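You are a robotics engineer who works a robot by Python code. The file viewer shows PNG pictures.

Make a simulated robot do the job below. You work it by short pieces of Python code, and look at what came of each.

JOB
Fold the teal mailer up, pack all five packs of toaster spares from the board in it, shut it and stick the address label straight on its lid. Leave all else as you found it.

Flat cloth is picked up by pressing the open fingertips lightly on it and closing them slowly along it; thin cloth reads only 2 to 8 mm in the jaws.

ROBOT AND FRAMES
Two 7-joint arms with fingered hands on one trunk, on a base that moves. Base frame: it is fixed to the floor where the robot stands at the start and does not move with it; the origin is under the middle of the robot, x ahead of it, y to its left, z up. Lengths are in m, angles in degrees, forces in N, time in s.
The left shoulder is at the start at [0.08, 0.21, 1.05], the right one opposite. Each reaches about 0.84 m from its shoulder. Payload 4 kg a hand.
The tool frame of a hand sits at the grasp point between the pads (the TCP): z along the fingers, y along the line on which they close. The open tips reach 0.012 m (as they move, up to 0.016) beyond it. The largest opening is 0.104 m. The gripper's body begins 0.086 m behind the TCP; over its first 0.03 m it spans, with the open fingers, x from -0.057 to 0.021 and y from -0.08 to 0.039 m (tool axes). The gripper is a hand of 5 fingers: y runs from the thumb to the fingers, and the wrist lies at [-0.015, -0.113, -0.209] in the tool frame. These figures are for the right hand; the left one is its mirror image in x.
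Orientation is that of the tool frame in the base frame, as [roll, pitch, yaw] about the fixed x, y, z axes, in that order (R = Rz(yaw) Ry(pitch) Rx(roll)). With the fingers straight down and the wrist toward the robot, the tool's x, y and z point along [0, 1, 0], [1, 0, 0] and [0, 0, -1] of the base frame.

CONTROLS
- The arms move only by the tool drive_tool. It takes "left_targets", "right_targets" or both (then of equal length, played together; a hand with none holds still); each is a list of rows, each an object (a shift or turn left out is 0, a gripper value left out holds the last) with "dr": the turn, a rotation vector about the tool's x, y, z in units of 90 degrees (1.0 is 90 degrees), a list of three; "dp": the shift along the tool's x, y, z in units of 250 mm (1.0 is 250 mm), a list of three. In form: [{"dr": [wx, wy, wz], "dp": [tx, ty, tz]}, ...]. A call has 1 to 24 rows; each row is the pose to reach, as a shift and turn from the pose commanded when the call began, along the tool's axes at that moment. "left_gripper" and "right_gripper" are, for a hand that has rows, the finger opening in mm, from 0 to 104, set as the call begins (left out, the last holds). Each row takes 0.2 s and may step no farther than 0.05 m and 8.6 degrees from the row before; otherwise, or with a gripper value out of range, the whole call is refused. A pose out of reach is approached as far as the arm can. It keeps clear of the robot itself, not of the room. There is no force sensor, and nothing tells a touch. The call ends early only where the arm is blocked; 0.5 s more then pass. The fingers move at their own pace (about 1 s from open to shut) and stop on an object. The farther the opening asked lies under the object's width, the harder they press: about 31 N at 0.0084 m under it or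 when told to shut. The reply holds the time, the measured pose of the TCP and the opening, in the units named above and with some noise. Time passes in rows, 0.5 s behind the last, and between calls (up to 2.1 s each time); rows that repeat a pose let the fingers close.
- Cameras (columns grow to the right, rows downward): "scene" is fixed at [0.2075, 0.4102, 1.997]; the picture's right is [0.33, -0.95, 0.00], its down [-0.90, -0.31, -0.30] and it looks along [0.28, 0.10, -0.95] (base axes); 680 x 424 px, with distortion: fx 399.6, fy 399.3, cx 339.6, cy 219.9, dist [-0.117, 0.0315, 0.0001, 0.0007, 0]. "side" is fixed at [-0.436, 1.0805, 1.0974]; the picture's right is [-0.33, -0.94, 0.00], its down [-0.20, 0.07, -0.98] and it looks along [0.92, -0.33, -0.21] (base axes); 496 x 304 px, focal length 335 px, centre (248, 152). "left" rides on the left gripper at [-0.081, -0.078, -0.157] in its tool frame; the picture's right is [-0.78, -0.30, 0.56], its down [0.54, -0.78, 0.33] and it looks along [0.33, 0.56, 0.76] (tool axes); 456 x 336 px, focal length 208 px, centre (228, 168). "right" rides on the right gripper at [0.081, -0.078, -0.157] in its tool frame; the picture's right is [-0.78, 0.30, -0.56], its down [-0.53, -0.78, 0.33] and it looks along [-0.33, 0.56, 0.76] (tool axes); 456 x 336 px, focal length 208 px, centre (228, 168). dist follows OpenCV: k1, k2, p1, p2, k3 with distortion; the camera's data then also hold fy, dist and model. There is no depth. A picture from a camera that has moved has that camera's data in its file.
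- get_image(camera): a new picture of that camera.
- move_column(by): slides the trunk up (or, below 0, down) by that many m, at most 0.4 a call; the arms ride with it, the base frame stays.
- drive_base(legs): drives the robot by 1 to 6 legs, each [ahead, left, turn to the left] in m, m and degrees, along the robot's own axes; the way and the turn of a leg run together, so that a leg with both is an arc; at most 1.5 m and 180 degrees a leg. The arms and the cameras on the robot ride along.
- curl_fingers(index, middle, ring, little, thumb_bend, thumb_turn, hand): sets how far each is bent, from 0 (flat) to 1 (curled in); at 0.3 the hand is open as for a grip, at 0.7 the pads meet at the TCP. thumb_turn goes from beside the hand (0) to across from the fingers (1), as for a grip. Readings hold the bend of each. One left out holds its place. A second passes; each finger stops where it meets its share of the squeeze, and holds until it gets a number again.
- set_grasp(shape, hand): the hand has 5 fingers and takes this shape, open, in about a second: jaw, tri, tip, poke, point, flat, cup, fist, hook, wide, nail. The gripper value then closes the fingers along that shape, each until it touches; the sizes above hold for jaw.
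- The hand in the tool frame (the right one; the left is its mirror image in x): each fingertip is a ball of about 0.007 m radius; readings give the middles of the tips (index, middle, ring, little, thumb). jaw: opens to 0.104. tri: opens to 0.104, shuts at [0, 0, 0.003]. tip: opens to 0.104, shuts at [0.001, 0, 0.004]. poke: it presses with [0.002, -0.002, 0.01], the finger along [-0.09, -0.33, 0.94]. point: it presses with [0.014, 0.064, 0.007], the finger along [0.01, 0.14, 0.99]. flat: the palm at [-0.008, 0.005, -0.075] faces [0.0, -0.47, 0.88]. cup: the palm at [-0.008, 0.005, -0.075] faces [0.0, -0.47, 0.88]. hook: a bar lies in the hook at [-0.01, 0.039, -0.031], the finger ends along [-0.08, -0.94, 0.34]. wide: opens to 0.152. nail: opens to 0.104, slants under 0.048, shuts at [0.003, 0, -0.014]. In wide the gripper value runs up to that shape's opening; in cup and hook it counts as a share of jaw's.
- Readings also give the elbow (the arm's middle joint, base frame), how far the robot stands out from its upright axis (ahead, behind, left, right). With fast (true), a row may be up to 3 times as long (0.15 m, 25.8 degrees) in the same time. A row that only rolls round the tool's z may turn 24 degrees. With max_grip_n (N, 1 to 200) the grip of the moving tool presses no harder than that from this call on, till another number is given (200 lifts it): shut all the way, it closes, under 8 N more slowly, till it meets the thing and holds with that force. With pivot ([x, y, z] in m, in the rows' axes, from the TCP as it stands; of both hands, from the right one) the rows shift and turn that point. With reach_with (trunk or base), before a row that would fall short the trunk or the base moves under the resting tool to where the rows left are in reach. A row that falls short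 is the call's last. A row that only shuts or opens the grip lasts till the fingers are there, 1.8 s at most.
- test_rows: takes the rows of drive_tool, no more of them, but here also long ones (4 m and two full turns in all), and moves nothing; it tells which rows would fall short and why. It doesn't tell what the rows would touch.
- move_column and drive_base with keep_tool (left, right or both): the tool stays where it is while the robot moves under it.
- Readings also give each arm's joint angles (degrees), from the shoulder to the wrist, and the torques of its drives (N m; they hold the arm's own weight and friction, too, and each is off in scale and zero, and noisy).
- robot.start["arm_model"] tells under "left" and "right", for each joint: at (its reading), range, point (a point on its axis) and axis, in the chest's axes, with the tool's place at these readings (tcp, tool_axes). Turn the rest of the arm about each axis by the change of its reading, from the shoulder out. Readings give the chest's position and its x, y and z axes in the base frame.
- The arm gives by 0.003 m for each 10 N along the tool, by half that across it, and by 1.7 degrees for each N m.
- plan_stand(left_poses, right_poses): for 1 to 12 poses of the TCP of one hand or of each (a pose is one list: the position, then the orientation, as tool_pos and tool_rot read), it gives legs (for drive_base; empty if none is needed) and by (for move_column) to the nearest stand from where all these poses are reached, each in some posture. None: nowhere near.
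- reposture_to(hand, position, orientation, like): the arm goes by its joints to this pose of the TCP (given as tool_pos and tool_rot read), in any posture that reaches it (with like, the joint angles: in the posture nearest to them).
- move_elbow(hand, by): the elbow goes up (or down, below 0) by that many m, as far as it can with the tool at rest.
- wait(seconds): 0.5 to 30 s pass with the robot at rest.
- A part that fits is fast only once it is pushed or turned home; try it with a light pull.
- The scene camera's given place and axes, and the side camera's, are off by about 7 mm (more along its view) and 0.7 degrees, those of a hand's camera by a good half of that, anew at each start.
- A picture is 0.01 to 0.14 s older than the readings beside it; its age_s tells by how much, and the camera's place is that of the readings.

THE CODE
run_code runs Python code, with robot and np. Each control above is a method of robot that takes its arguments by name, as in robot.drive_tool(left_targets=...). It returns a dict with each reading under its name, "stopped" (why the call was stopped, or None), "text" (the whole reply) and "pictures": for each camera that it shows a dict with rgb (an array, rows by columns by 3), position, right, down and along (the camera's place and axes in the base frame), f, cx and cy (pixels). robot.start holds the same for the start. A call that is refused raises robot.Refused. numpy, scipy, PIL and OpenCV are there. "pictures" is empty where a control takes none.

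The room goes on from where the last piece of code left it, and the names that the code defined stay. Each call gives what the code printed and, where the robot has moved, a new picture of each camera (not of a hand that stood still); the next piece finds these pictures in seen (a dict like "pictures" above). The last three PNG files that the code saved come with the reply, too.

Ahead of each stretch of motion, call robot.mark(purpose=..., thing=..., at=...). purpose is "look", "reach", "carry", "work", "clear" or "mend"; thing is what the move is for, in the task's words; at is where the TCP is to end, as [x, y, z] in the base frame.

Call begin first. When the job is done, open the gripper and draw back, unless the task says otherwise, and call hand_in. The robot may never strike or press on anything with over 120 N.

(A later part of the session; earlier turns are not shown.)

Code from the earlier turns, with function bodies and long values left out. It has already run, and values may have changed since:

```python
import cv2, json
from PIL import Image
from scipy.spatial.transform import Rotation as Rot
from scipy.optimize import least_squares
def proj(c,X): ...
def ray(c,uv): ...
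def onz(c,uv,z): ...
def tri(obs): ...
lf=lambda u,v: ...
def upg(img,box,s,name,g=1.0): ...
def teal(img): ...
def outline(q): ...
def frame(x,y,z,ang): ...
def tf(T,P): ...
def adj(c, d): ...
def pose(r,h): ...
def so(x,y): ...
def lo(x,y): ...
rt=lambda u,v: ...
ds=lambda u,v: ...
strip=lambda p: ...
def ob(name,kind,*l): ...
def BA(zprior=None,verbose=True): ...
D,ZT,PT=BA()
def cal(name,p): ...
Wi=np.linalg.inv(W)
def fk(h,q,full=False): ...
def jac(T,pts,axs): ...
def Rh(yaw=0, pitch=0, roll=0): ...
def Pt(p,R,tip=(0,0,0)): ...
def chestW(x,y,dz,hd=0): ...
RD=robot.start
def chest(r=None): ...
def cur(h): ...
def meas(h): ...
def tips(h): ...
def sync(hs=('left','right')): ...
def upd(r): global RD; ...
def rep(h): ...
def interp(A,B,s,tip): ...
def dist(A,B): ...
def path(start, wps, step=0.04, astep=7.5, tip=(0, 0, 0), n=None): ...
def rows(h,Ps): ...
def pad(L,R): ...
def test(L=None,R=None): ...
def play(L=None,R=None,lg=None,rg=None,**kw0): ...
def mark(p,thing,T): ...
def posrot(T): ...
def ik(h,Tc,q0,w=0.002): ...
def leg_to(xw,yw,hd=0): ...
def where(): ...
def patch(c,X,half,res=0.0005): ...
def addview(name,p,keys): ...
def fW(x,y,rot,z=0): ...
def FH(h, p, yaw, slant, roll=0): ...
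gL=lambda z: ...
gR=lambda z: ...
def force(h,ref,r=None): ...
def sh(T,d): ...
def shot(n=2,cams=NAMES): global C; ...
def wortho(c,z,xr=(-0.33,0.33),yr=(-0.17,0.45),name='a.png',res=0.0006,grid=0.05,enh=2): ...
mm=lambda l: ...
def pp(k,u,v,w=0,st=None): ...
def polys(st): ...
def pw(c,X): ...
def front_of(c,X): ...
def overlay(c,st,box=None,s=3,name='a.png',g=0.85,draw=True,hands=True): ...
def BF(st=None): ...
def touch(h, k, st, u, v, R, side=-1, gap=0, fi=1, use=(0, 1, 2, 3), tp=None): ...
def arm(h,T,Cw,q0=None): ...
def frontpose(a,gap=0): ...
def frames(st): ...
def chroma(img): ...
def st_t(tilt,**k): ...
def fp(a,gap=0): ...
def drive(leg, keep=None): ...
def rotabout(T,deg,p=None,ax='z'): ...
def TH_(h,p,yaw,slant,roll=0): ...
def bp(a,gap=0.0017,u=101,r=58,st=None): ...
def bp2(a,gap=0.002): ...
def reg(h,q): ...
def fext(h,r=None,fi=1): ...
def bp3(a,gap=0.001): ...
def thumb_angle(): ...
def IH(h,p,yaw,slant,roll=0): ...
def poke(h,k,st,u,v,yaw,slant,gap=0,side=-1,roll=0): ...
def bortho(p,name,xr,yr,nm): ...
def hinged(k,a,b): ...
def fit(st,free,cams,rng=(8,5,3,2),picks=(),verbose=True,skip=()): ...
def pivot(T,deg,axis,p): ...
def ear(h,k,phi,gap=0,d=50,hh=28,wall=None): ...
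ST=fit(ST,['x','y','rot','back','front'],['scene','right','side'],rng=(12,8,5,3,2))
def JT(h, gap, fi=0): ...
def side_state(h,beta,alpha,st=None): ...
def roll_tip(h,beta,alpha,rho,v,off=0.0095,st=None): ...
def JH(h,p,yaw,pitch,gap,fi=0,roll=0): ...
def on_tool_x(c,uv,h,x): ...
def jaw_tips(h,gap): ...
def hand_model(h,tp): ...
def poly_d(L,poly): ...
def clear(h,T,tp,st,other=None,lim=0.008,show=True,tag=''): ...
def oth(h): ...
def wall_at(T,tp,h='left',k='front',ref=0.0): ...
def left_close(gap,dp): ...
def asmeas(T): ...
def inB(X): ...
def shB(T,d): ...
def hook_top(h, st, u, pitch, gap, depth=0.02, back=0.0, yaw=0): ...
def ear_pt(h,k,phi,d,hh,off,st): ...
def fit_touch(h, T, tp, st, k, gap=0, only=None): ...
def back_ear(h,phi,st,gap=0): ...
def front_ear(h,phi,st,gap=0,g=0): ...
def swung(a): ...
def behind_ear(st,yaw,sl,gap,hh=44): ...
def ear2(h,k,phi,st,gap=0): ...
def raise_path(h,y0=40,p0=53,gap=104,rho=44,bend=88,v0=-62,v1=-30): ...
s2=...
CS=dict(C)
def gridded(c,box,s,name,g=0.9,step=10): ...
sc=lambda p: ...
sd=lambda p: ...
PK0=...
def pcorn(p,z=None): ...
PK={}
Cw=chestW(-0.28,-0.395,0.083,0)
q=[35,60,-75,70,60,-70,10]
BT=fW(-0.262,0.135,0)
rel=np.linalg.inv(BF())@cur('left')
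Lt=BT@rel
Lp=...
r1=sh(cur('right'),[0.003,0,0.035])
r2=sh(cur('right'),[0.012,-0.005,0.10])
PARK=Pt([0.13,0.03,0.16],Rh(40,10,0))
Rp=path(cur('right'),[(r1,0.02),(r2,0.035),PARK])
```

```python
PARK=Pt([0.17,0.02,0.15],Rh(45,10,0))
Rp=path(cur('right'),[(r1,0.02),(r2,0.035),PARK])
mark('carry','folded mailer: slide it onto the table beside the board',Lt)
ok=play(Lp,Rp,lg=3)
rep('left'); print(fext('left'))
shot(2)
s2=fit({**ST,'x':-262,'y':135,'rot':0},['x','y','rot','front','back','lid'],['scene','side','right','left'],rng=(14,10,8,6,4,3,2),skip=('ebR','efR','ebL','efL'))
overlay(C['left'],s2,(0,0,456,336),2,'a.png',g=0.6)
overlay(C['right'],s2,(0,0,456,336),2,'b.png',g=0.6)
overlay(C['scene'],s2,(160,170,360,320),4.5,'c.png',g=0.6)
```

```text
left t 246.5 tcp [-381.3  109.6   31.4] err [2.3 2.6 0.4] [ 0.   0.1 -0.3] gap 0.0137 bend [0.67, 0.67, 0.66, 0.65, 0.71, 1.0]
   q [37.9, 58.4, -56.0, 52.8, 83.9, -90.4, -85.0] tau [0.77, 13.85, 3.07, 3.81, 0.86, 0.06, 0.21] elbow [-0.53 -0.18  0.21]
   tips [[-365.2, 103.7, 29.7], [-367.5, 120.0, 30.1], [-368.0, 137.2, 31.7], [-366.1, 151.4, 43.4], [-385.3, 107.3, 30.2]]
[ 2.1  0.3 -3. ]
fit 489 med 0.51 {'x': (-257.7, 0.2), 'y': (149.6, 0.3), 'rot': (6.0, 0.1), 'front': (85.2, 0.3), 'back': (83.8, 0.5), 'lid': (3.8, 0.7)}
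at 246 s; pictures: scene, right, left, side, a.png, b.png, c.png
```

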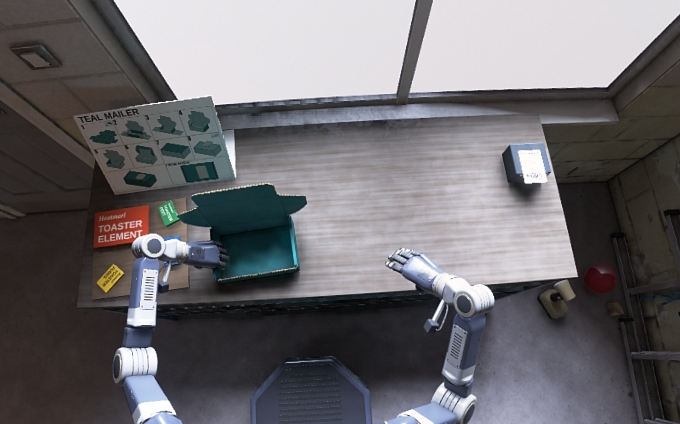

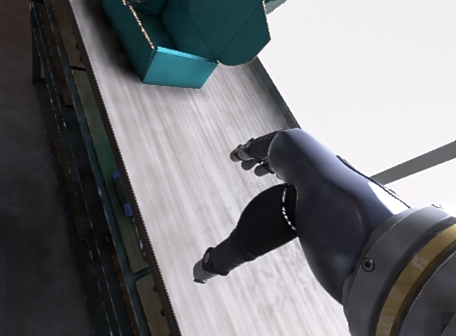

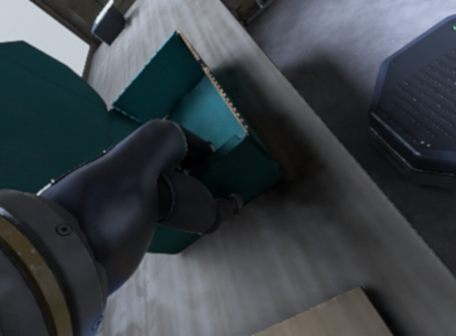

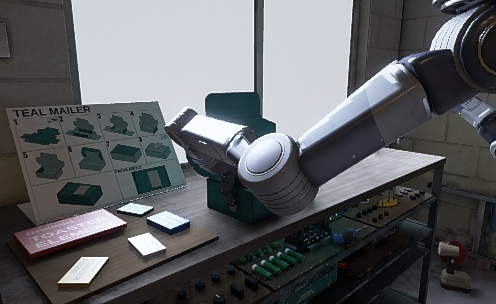

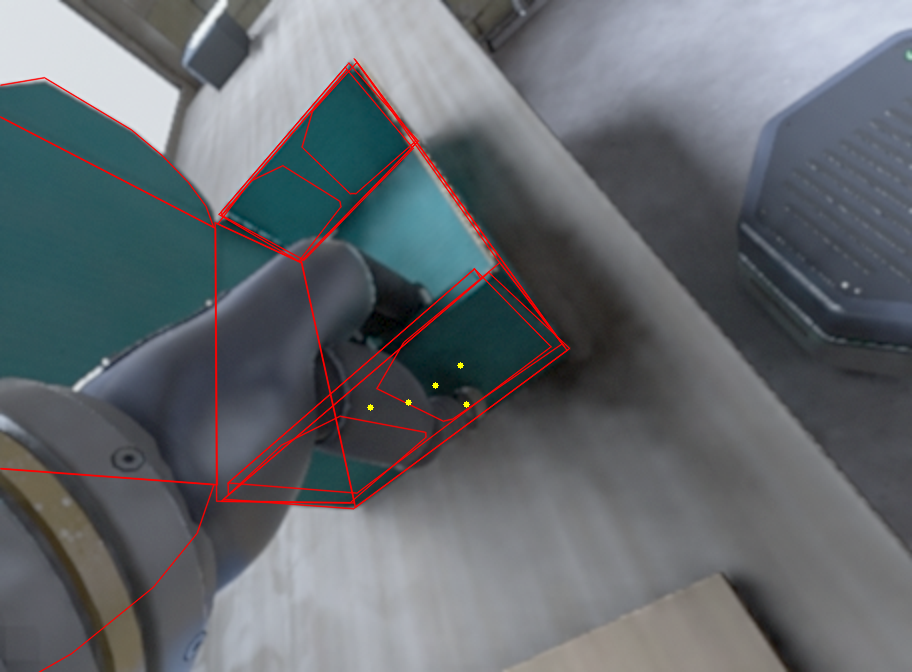

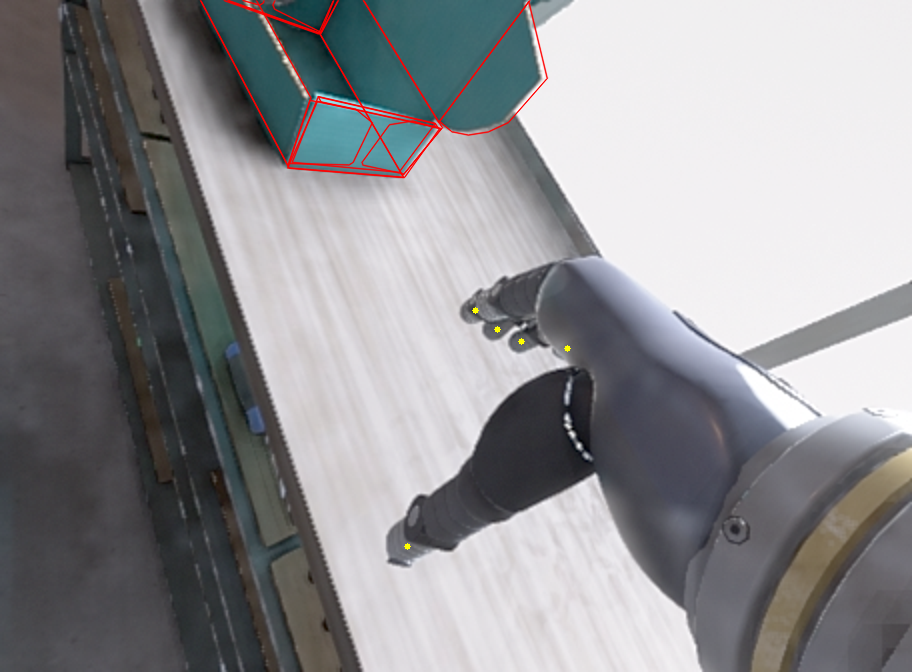

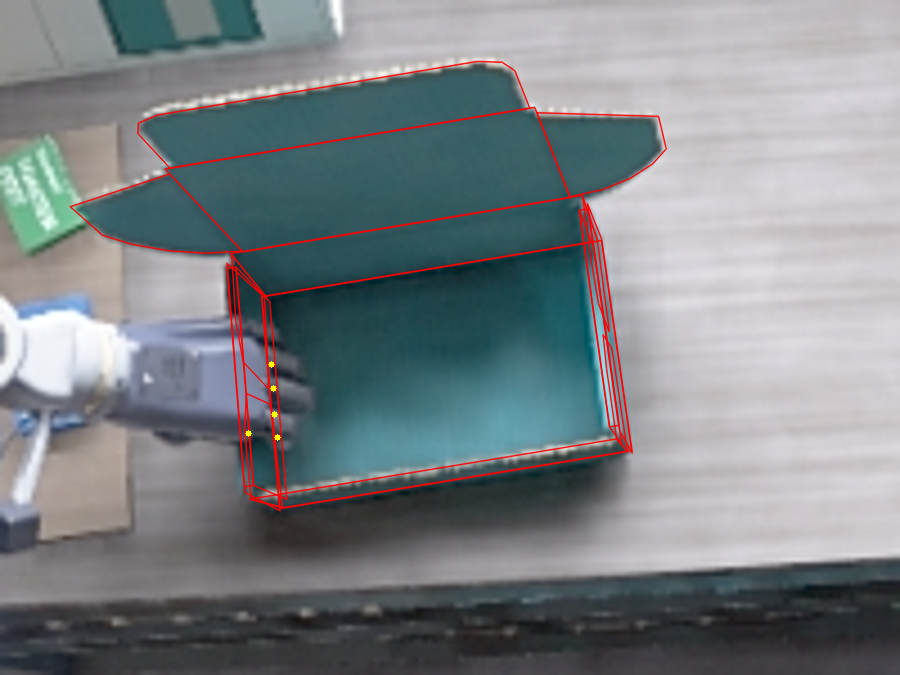

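```python
ST.update(s2)
l1=sh(cur('left'),[0.002,0,0.03]); l2=sh(cur('left'),[0,-0.004,0.085])
l3=Pt([-0.50,0.08,0.145],Rh(-15,0,0))
Lp=[cur('left')]+path(cur('left'),[(l1,0.02),(l2,0.035),l3],astep=8.3)
for T in Lp: clear('left',T,jaw_tips('left',44),ST,lim=0.012)
mark('clear','folded mailer',l3)
ok=play(Lp,lg=44,max_grip_n=200)
shot(2,['left']); CL=[C['left']]
mark('reach','packs of toaster spares',sh(l3,[-0.12,0.048,0]))
drive(leg_to(-0.28,-0.395,0))
rep('left')
shot(2)
CL.append(C['left'])
s2=fit(ST,['x','y','rot','front','back','lid'],['scene','side','right','left'],rng=(6,4,3,2),skip=('ebR','efR','ebL','efL'))
def packs_overlay(c,box,s,name,g=0.7,ks=None):
    a=overlay(c,ST,box,s,None,g,draw=False).copy()
    for k in ks or PK:
        p=PK[k]
        for z,col in((p[5],(255,0,0)),(p[6],(0,255,255))):
            X=pcorn(p,z)
            if front_of(c,X): cv2.polylines(a,[((pw(c,X)-box[:2])*s*16).astype(np.int32)],True,col,1,cv2.LINE_AA,4)
    Image.fromarray(a).save(name)
packs_overlay(CL[0],(0,0,456,336),2,'a.png'); packs_overlay(CL[1],(0,0,456,336),2,'b.png')
overlay(C['side'],s2,(170,70,330,240),5.3,'c.png',g=0.6)
```

```text
efL:9(i3) oL:11(i1) sL:6(i1) iL:5(i3)
 efL:10(i3) iL:7(i3)
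 efL:10(i3) sL:10(i3) iL:7(i3)
 
 
 
 
 
 
 
 
 
 
 
robot in W [-0.279  -0.3993  0.    ] hd 0.53 chest z 1.131
left t 252.8 tcp [-620.9  125.1  147.9] err [1.4 2.  1.2] [ 0.1 -0.1  0.1] gap 0.0442 bend [0.53, 0.53, 0.53, 0.53, 0.52, 1.0]
   q [63.3, 54.1, -53.1, 94.4, 54.8, -85.2, -6.9] tau [0.32, 11.03, 3.49, 2.62, 0.08, 0.86, 0.13] elbow [-0.71 -0.23  0.19]
   tips [[-607.9, 151.8, 143.9], [-624.2, 155.6, 143.9], [-641.0, 160.5, 148.0], [-653.1, 165.4, 159.8], [-627.7, 97.0, 146.0]]
fit 449 med 0.41 {'x': (-259.6, 0.2), 'y': (148.6, 0.2), 'rot': (5.5, 0.1), 'front': (85.5, 0.2), 'back': (83.9, 0.4), 'lid': (3.7, 0.6)}
at 253 s; pictures: scene, right, left, side, a.png, b.png, c.png
```

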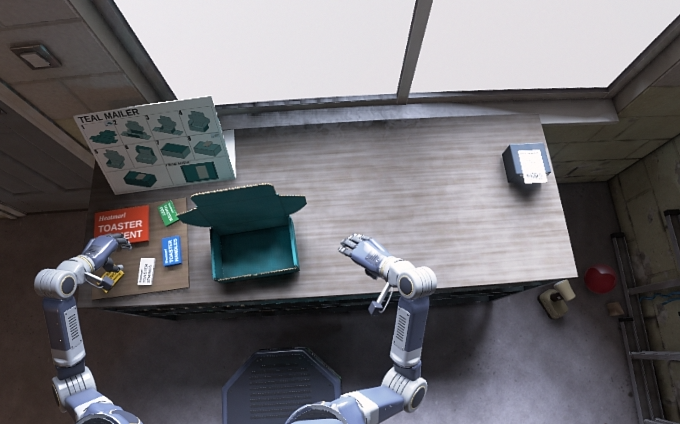

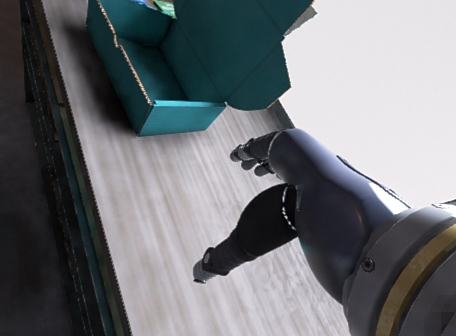

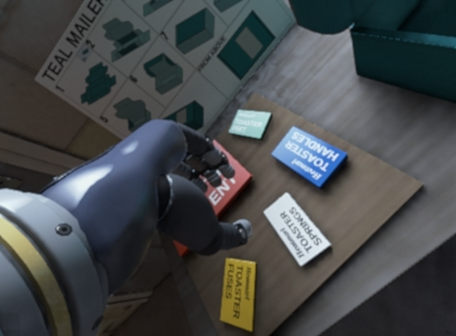

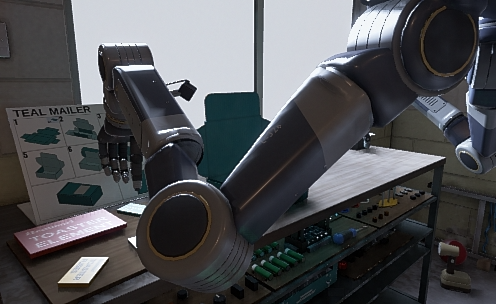

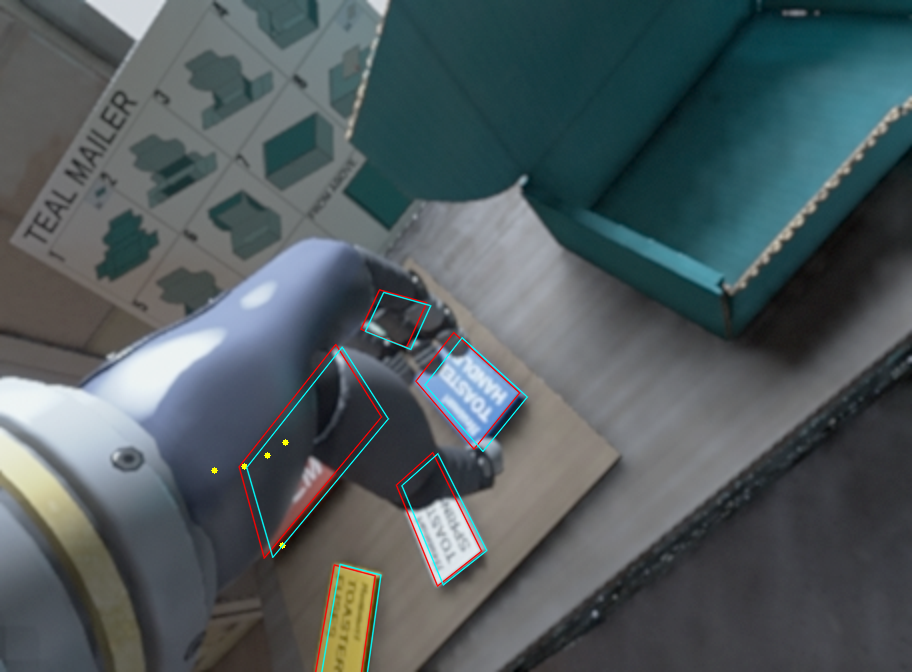

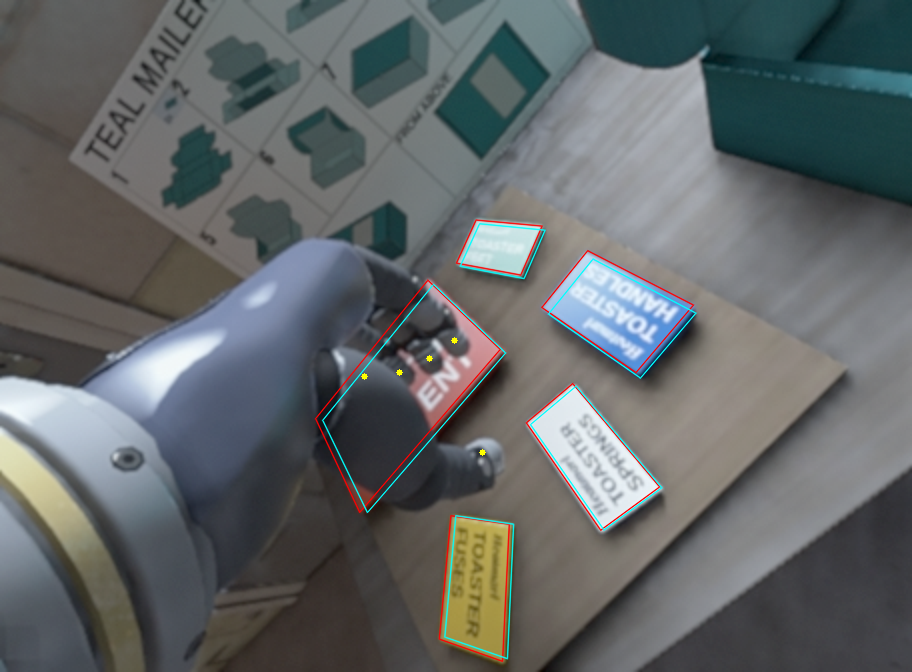

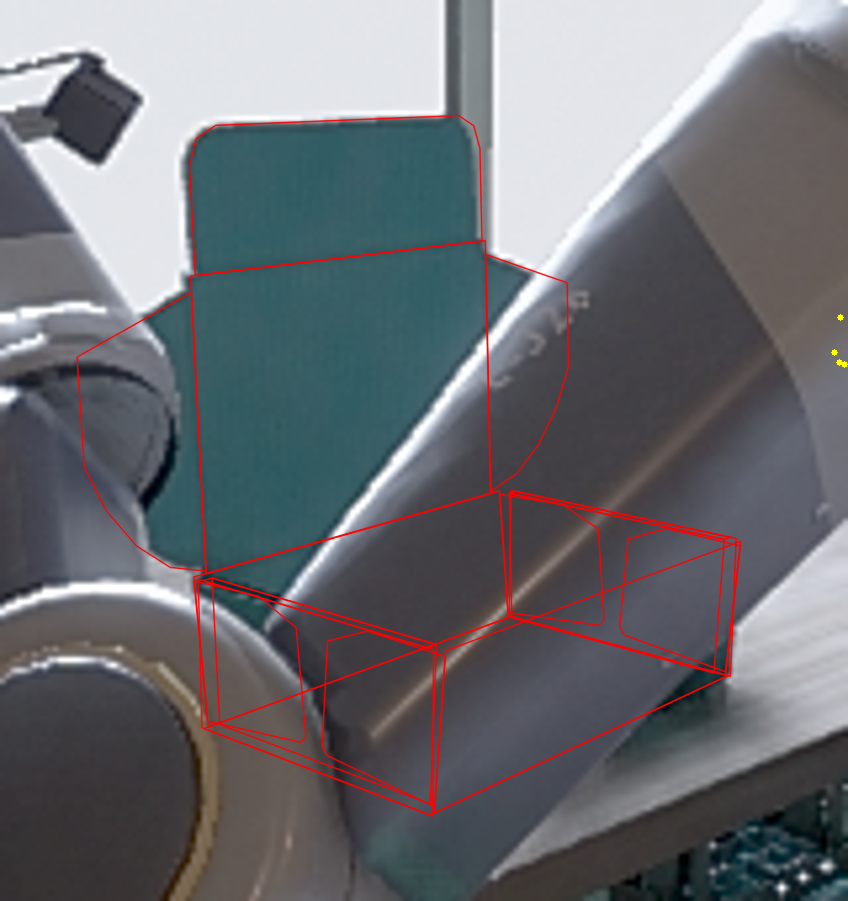

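```python
ST.update(s2)
shot(6,['left']); CL[1]=C['left']
gridded(CL[1],(200,95,360,275),5.2,'a.png',g=0.6)
gridded(CL[1],(165,225,345,336),5.2,'b.png',g=0.6)
gridded(CL[1],(205,0,300,95),9,'c.png',g=0.6)
```

```text
at 253 s; pictures: a.png, b.png, c.png
```

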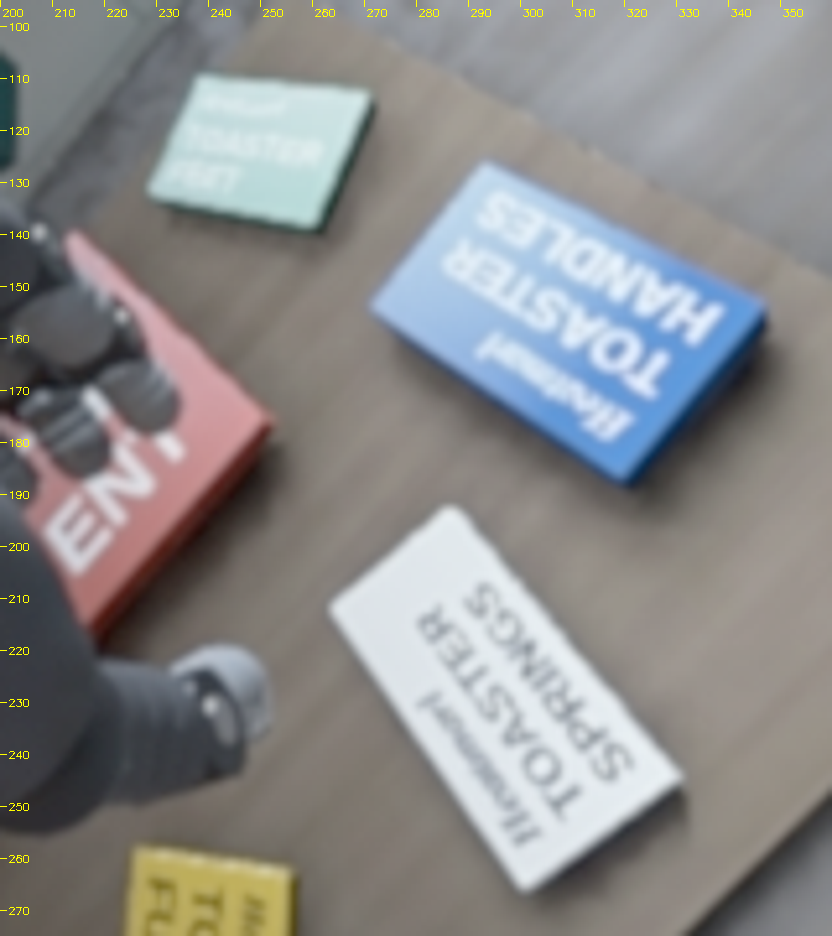

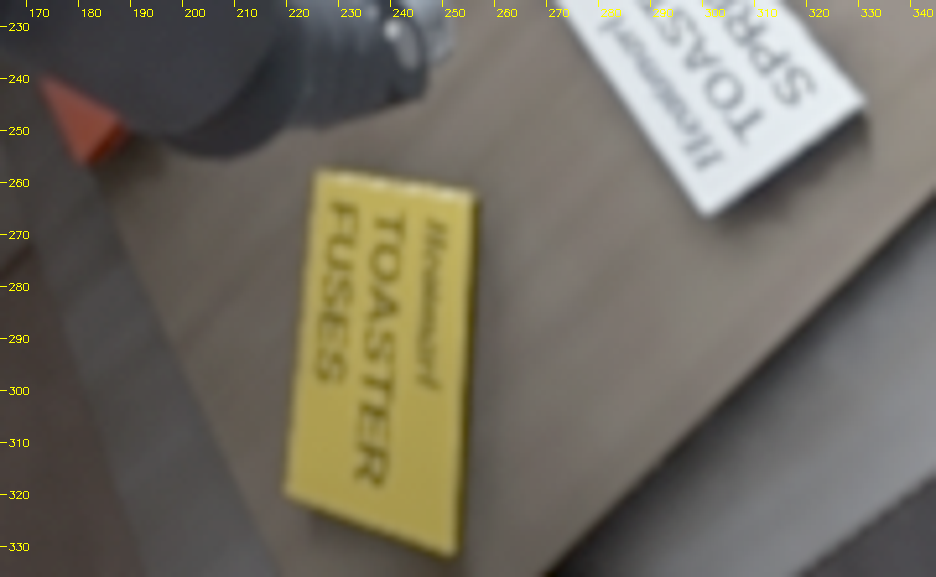

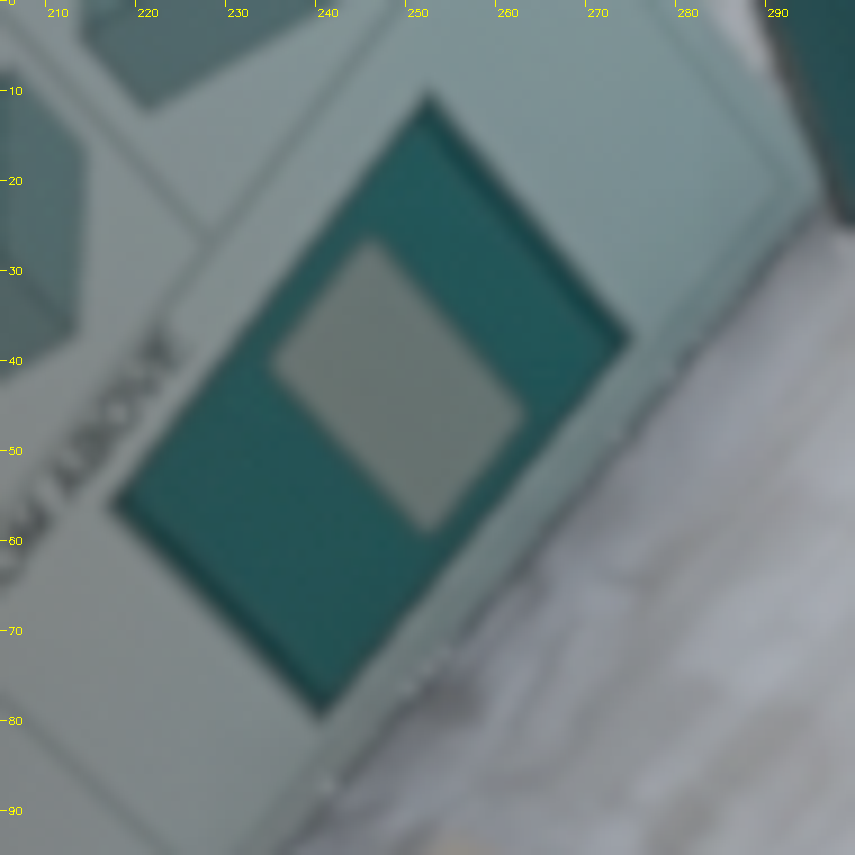

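```python
la=lambda p:np.array(p)/5.2+[200,95]; lb=lambda p:np.array(p)/5.2+[165,225]
LP={'red':{0:lb((84,165)),1:la((271,420)),2:la((76,230))},
'green':{0:la((318,229)),1:la((373,92)),2:la((197,73)),3:la((146,194))},
'blue':{0:la((624,483)),1:la((765,305)),2:la((486,160)),3:la((369,305))},
'white':{0:la((525,893)),1:la((684,775)),2:la((453,502)),3:la((328,606))},
'yellow':{0:lb((285,494)),1:lb((456,557)),2:lb((475,190)),3:lb((316,169))}}
for k,(a,b,bt) in PK0.items():
    def f(p):
        r=[(pw(CS['scene'],pcorn(p))-sc(a)).ravel(),(pw(CS['side'],pcorn(p))-sd(b)).ravel()]
        for i,q in bt.items(): r.append(pw(CS['side'],pcorn(p,p[6])[i])[0]-sd(q))
        for i,q in LP[k].items(): r.append(pw(CL[1],pcorn(p)[i])[0]-q)
        return np.concatenate(r)
    o=least_squares(f,PK[k]); PK[k]=o.x; print(k,np.round(o.x,1),'thick',round(o.x[5]-o.x[6],1),'rms',np.round(np.sqrt(np.mean(o.fun**2)),2),np.round(o.fun[-2*len(LP[k]):].reshape(-1,2).mean(0),1))
H=cv2.getPerspectiveTransform(np.float32([(106,505),(429,88),(634,338),(320,722)]),np.float32([(-124,78),(124,78),(124,-78),(-124,-78)]))
print('label on card',np.round(cv2.perspectiveTransform(np.float32([[(267,362),(370,234),(528,413),(427,537)]]),H)[0]))
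# board corners from three cameras
for nm,obs in (('front right',[(CS['scene'],sc((833,775))),(CL[1],np.array((846,371))/2),(CL[0],np.array((620,457))/2),(CS['side'],np.array((219,238.3)))]),):
    X,r=tri(obs); print(nm,np.round(tf(Wi,X)*1000,1),r)
gridded(CS['side'],(185,220,235,255),18,'a.png',g=0.6); gridded(CS['side'],(10,228,70,268),15,'b.png',g=0.45)
```

```text
red [-709.2  260.5    4.3  186.5  121.2   23.    15. ] thick 8.0 rms 0.72 [-0.9 -0. ]
green [-551.9  298.    25.4   50.1   77.6   15.     9.2] thick 5.8 rms 0.44 [-0.2 -0.2]
blue [-532.4  168.5    7.    55.5   90.6   21.5    8.6] thick 12.9 rms 0.53 [-0.2 -0.2]
white [-614.7  107.5   -3.6   46.2   86.4   14.7    7.9] thick 6.8 rms 0.44 [-0.3 -0.1]
yellow [-735.5   93.2  -42.3   51.1   81.7   13.     7.1] thick 6.0 rms 0.54 [-0.5 -0. ]
label on card [[-19.  59.]
 [ 59.  58.]
 [ 60. -60.]
 [-18. -60.]]
front right [[-477.1   52.3    0.4]] [array([-0.2,  0.4]), array([-1.5, -0.8]), array([ 0.9, -0.1]), array([-0.2, -0.1])]
at 253 s; pictures: a.png, b.png
```

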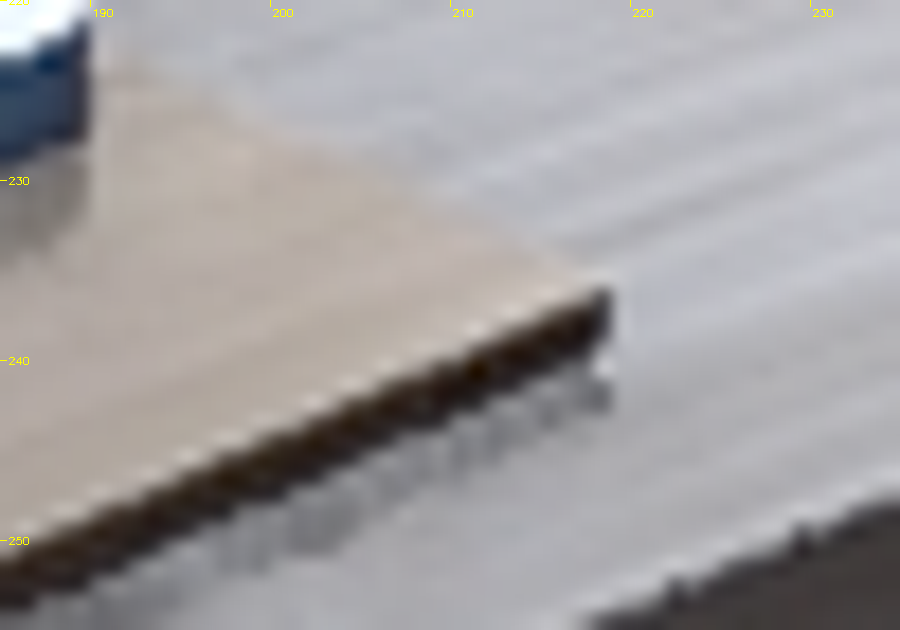

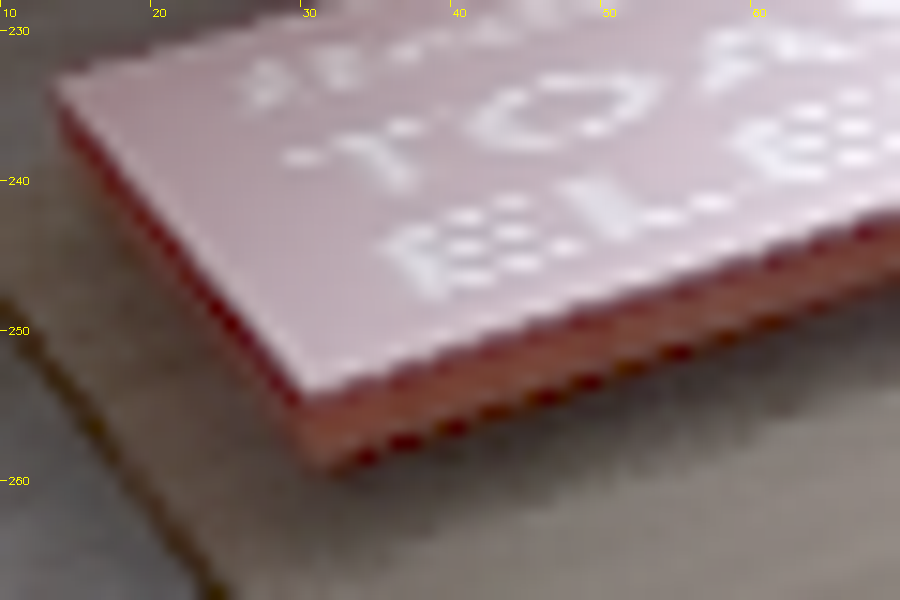

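```python
p=PK['red']; Fp=fW(p[0]/1000,p[1]/1000,p[2])
GR=Pt(tf(Fp,[0.004,0,0.0225])[0],Rh(p[2],0.5,0))
ab=sh(GR,[0,0,0.045])
Lp=path(cur('left'),[(sh(ab,[0.012,-0.02,0.025]),0.04),(ab,0.03),(GR,0.016)])
mark('reach','red pack (toaster element)',GR)
upd(robot.set_grasp(shape='wide',hand='left')); print(RD['left_finger_gap'],RD['left_fingertips'])
ok=play(Lp,lg=140)
rep('left'); print(RD['left_fingertips'],fext('left'))
print(np.round(tf(np.linalg.inv(Fp),tips('left'))*1000,1).tolist())
shot(3)
packs_overlay(C['left'],(100,60,400,336),3,'a.png'); packs_overlay(C['side'],(0,170,160,290),6,'b.png')
```

```text
0.1484 [[-0.0057, 0.0809, -0.0133], [0.0112, 0.079, -0.0098], [0.0272, 0.0769, -0.0119], [0.0463, 0.0742, -0.0339], [0.0016, -0.0823, -0.014]]
left t 255.8 tcp [-704.   264.    22.2] err [ 1.2  3.1 -0.3] [-0.2 -0.   0.1] gap 0.1403 bend [0.19, 0.2, 0.18, 0.06, 0.0, 1.0]
   q [44.0, 58.2, -50.4, 47.9, 44.5, -55.4, -5.8] tau [0.19, 15.36, 2.63, 4.14, 0.06, 0.9, 0.19] elbow [-0.67 -0.15  0.2 ]
   tips [[-704.3, 340.4, 31.7], [-720.2, 339.7, 30.5], [-737.0, 338.5, 34.5], [-752.9, 333.2, 54.5], [-697.8, 186.1, 31.3]]
[[-0.0056, 0.0763, -0.0091], [0.0103, 0.0768, -0.0079], [0.0272, 0.0769, -0.0119], [0.0434, 0.073, -0.0319], [-0.0002, -0.0781, -0.0095]] [ 0.4  1.3 -2.2]
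[[10.9, 79.3, 31.7], [-5.0, 79.8, 30.5], [-21.9, 79.8, 34.5], [-38.1, 75.8, 54.5], [5.8, -75.1, 31.3]]
at 256 s; pictures: scene, left, side, a.png, b.png
```

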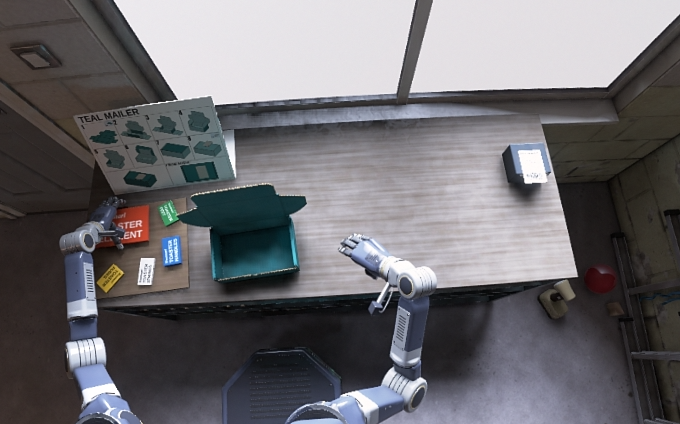

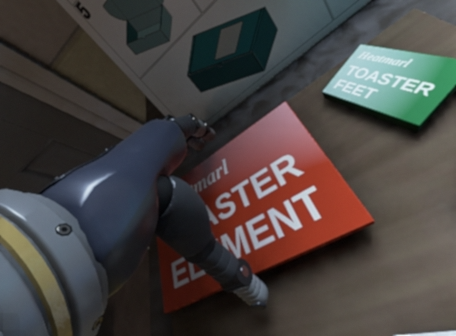

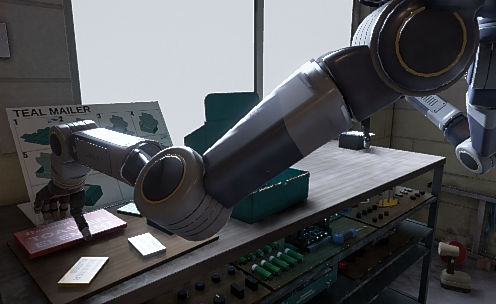

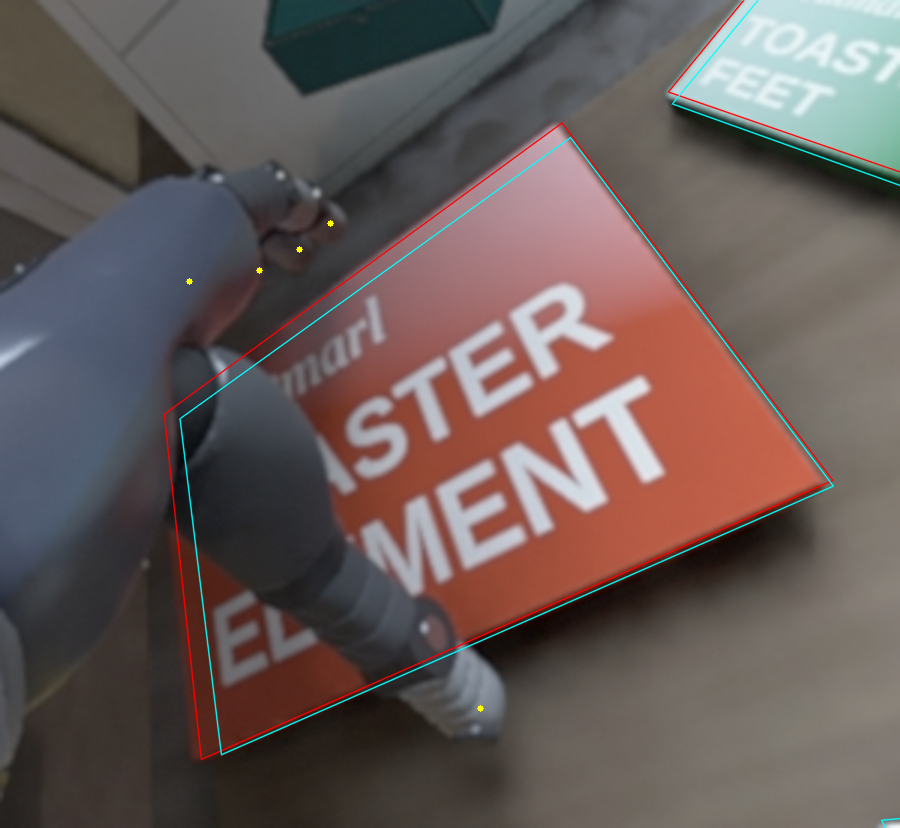

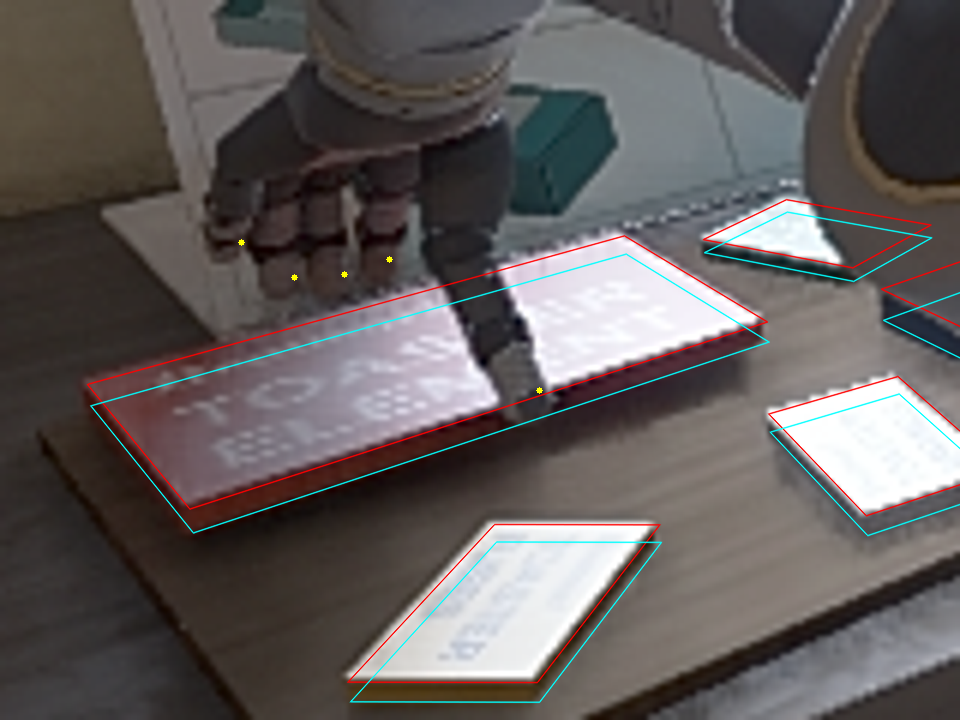

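```python
G2=sh(GR,[0,-0.0025,-0.003])
play([G2])
play([G2],lg=100,max_grip_n=20)
rep('left'); print(np.round(tf(np.linalg.inv(Fp),tips('left'))*1000,1).tolist(),fext('left'))
up=sh(G2,[0.003,-0.004,0.03])
mark('carry','red pack (toaster element)',up)
play(path(G2,[up],step=0.012))
rep('left'); print(RD['left_fingertips'],fext('left'))
shot(3)
packs_overlay(C['left'],(100,60,400,336),3,'a.png'); packs_overlay(C['side'],(0,170,160,290),6,'b.png')
```

```text
left t 258.1 tcp [-704.5  259.7   20.8] err [0.7 1.4 1.3] [0.2 0.  0.2] gap 0.1134 bend [0.26, 0.28, 0.27, 0.32, 0.18, 0.97]
   q [44.8, 57.3, -50.5, 49.2, 44.1, -55.3, -5.7] tau [0.33, 14.12, 2.24, 3.83, 0.07, 0.64, 0.1] elbow [-0.68 -0.15  0.2 ]
   tips [[-704.5, 325.6, 21.3], [-720.2, 323.2, 20.8], [-738.5, 321.2, 23.9], [-751.5, 311.8, 39.9], [-698.5, 195.0, 21.5]]
[[9.6, 64.5, 21.3], [-6.3, 63.3, 20.8], [-24.7, 62.7, 23.9], [-38.4, 54.3, 39.9], [5.8, -66.2, 21.5]] [ 0.2  1.7 -0.9]
left t 259.2 tcp [-702.2  255.6   48.6] err [ 0.   1.3 -0.9] [-0.1 -0.1  0.3] gap 0.1122 bend [0.27, 0.28, 0.27, 0.32, 0.38, 0.97]
   q [46.0, 58.5, -50.0, 53.8, 43.4, -60.1, -3.6] tau [0.75, 16.21, 3.16, 4.75, 0.17, 0.77, 0.2] elbow [-0.68 -0.16  0.21]
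   tips [[-700.1, 320.7, 49.5], [-718.7, 318.4, 47.1], [-734.7, 317.5, 51.3], [-750.5, 306.9, 67.1], [-696.1, 190.9, 49.7]]
[[-0.0074, 0.0647, -0.0004], [0.0114, 0.0639, 0.0019], [0.0274, 0.0643, -0.0023], [0.044, 0.0552, -0.0182], [-0.0009, -0.065, -0.0015]] [-0.1  4.7 -5.3]
at 259 s; pictures: scene, left, side, a.png, b.png
```

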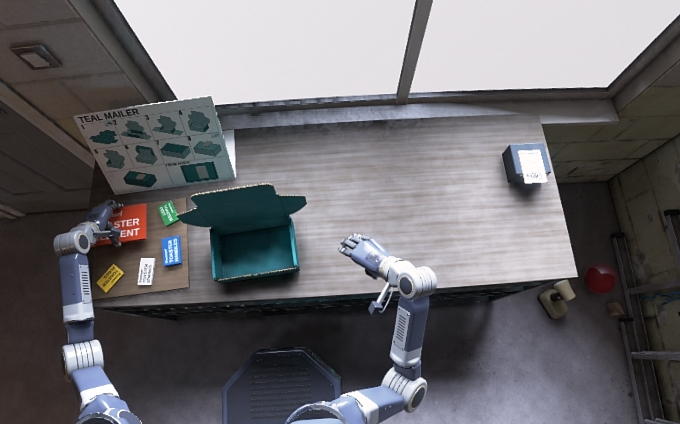

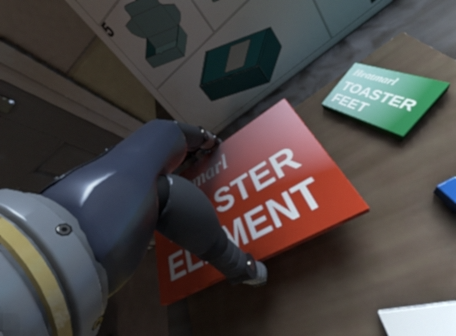

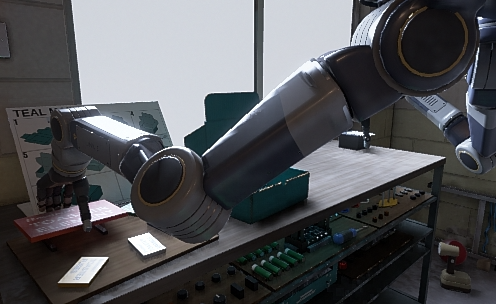

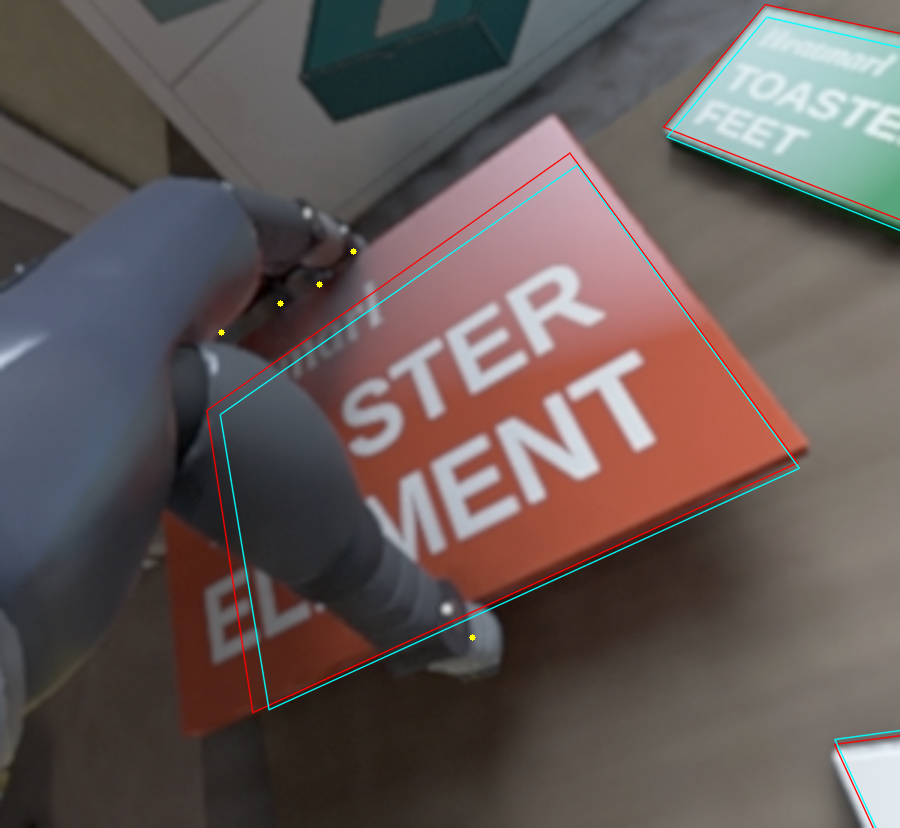

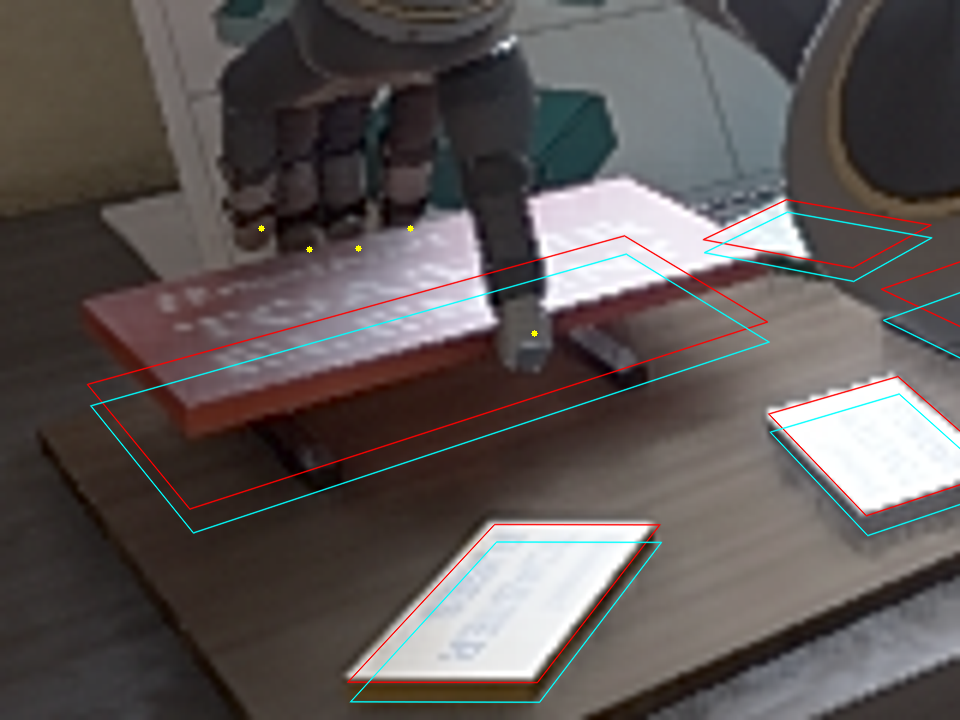

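```python
def in_hand(h,c,k,px,p0):
    p=PK[k]; Th=meas(h)
    def pose_(x): 
        M=np.eye(4); M[:3,:3]=Rot.from_euler('xyz',x[3:],degrees=True).as_matrix(); M[:3,3]=x[:3]/1000; return Th@p0@M
    co=np.array([[-1,-1,0],[1,-1,0],[1,1,0],[-1,1,0]])*[p[3]/2000,p[4]/2000,0]
    def f(x): return np.concatenate([pw(c_,tf(pose_(x),co[i]))[0]-q for c_,i,q in px]+[x*0.05])
    o=least_squares(f,np.zeros(6)); print(np.round(o.x,1),np.round(np.abs(o.fun[:-6]).max(),1)); return np.linalg.inv(Th)@pose_(o.x)
PK['red'][3:5]=[187,119.5]
p0=np.linalg.inv(G2)@fW(p[0]/1000,p[1]/1000,p[2],0.0225)
a_=lambda q:np.array(q)/3+[100,60]; b_=lambda q:np.array(q)/6+[0,170]
RH=in_hand('left',None,'red',[(C['left'],2,a_((555,113))),(C['left'],1,a_((808,447))),(C['left'],0,a_((186,733))),(C['side'],0,b_((186,403))),(C['side'],3,b_((83,303))),(C['side'],2,b_((625,177)))],p0)
print(np.round(RH,3))
s2=fit(ST,['x','y','rot','front','back','lid'],['scene','side','right'],rng=(4,3,2),skip=('ebR','efR','ebL','efL'))
PL=BF()@fW(0,0.0,0,0.0); Rr_=Rh(ST['rot'],0.5,0)
PL=Pt(tf(BF(),[0.004,0.0,0.0145])[0],Rr_)
print('pack in box',inB(tf(PL@RH,np.array([[-1,-1,0],[1,-1,0],[1,1,0],[-1,1,0]])*[0.0935,0.06,0])).tolist())
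hi=shB(PL,[-6,-5,105]); w1=Pt([-0.665,0.20,0.105],Rr_); w2=shB(PL,[-300,-14,114]); w3=shB(PL,[-60,-12,114])
Lp=path(cur('left'),[(w1,0.03),(w2,0.04),(w3,0.042),(hi,0.025),(shB(PL,[0,-2,70]),0.02),(shB(PL,[0,0,12]),0.018),(PL,0.007)])
tp=np.array(RD['left_fingertips']); print(len(Lp))
for i,T in enumerate(Lp): clear('left',T,tp,ST,oth('left'),lim=0.014,tag=f'{i} {inB(T[:3,3])[0]}')
test(Lp)
```

```text
[-0.7 -0.2 -0.5  0.   2.1 -0.2] 1.8
[[-0.999 -0.003 -0.037  0.005]
 [-0.004  1.     0.009  0.002]
 [ 0.037  0.009 -0.999 -0.003]
 [ 0.     0.     0.     1.   ]]
fit 469 med 0.43 {'x': (-260.3, 0.2), 'y': (148.9, 0.2), 'rot': (5.5, 0.1), 'front': (85.4, 0.2), 'back': (84.0, 0.5), 'lid': (3.7, 0.7)}
pack in box [[-94.1, -57.4, 20.4], [92.7, -58.1, 13.6], [93.1, 61.9, 13.6], [-93.7, 62.6, 20.5]]
22
0 [-419.7  128.6   68.1] 
1 [-409.   109.2   86.8] 
2 [-397.9   89.7  105.1] 
3 [-371.2   62.5  111.3] 
4 [-344.5   35.4  117.4] 
5 [-317.8    8.2  123.5] 
6 [-288.6  -13.9  128.5] 
7 [-248.1  -13.6  128.5] 
8 [-207.6  -13.3  128.5] 
9 [-167.1  -12.9  128.5] 
10 [-126.6  -12.6  128.5] 
11 [-86.1 -12.3 128.5] 
12 [-49.9 -11.2 127.5] 
13 [-26.3  -8.2 123.6] 
14 [ -2.8  -5.1 119.6] lid:13(m2)
15 [  1.1  -3.4 101.2] lid:11(m2)
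16 [ 4.  -1.9 82.4] front:7(t3) back:13(m2) lid:9(m2)
17 [ 4.  -1.3 65.1] front:4(t2) back:7(m2) lid:8(m2)
18 [ 4.  -0.7 47.7] front:3(t2) back:5(m2) lid:8(m2)
19 [ 4.  -0.1 30.4] front:2(t2) back:2(m2) lid:10(m1)
20 [ 4.   0.  21.3] base:9(m3) front:2(t2) back:1(m2) table:10(m3)
21 [ 4.   0.  14.5] base:2(m3) front:1(t2) back:0(m2) table:4(m3)
every row is in reach
left fingertips at the last pose, as now bent (base frame): [[0.451, 0.785, 0.774], [0.441, 0.8, 0.772], [0.434, 0.814, 0.776], [0.417, 0.825, 0.792], [0.334, 0.728, 0.774]]
at 259 s; pictures: scene, side
```

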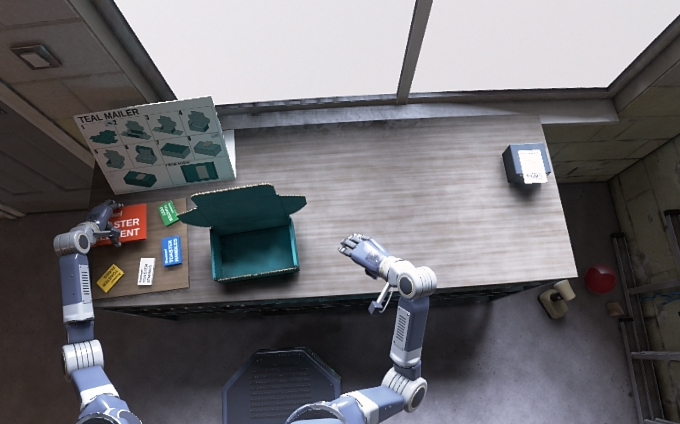

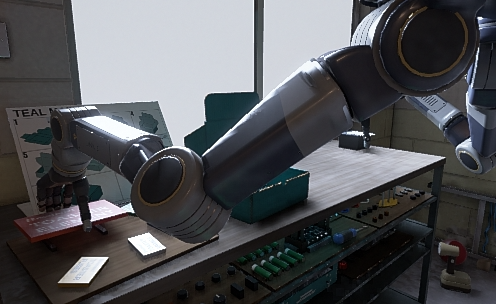

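```python
Lp=[sh(T,[-0.001,-0.0015,0]) for T in Lp]
mark('carry','red pack (toaster element)',Lp[-1])
ok=play(Lp)
rep('left'); print(fext('left'),inB(tips('left')).tolist())
shot(2)
s2=fit(ST,['x','y','rot','front','back','lid'],['scene','side','right'],rng=(4,3,2),skip=('ebR','efR','ebL','efL'))
overlay(C['left'],s2,(100,30,456,336),2.6,'a.png',g=0.55)
```

```text
left t 264.8 tcp [-257.4  149.6   15.1] err [-0.8  2.1  0.6] [-0.1 -0.2  0.1] gap 0.1114 bend [0.27, 0.28, 0.28, 0.32, 0.21, 0.97]
   q [4.2, 48.5, -66.8, 77.3, 10.0, -82.3, 66.1] tau [0.81, 12.09, 3.21, 4.15, -0.95, 0.37, 0.13] elbow [-0.53 -0.1   0.17]
   tips [[-257.6, 213.4, 15.6], [-274.7, 210.9, 14.0], [-290.6, 209.7, 16.8], [-306.7, 200.1, 33.5], [-250.0, 84.7, 16.1]]
[ 0.8  0.1 -2.3] [[8.2, 64.3, 15.6], [-9.0, 63.5, 14.0], [-25.0, 63.8, 16.8], [-41.9, 55.8, 33.5], [3.3, -64.5, 16.1]]
fit 407 med 0.51 {'x': (-259.7, 0.2), 'y': (151.1, 0.4), 'rot': (5.5, 0.1), 'front': (85.2, 0.5), 'back': (84.3, 0.5), 'lid': (3.3, 0.7)}
at 265 s; pictures: scene, left, side, a.png
```

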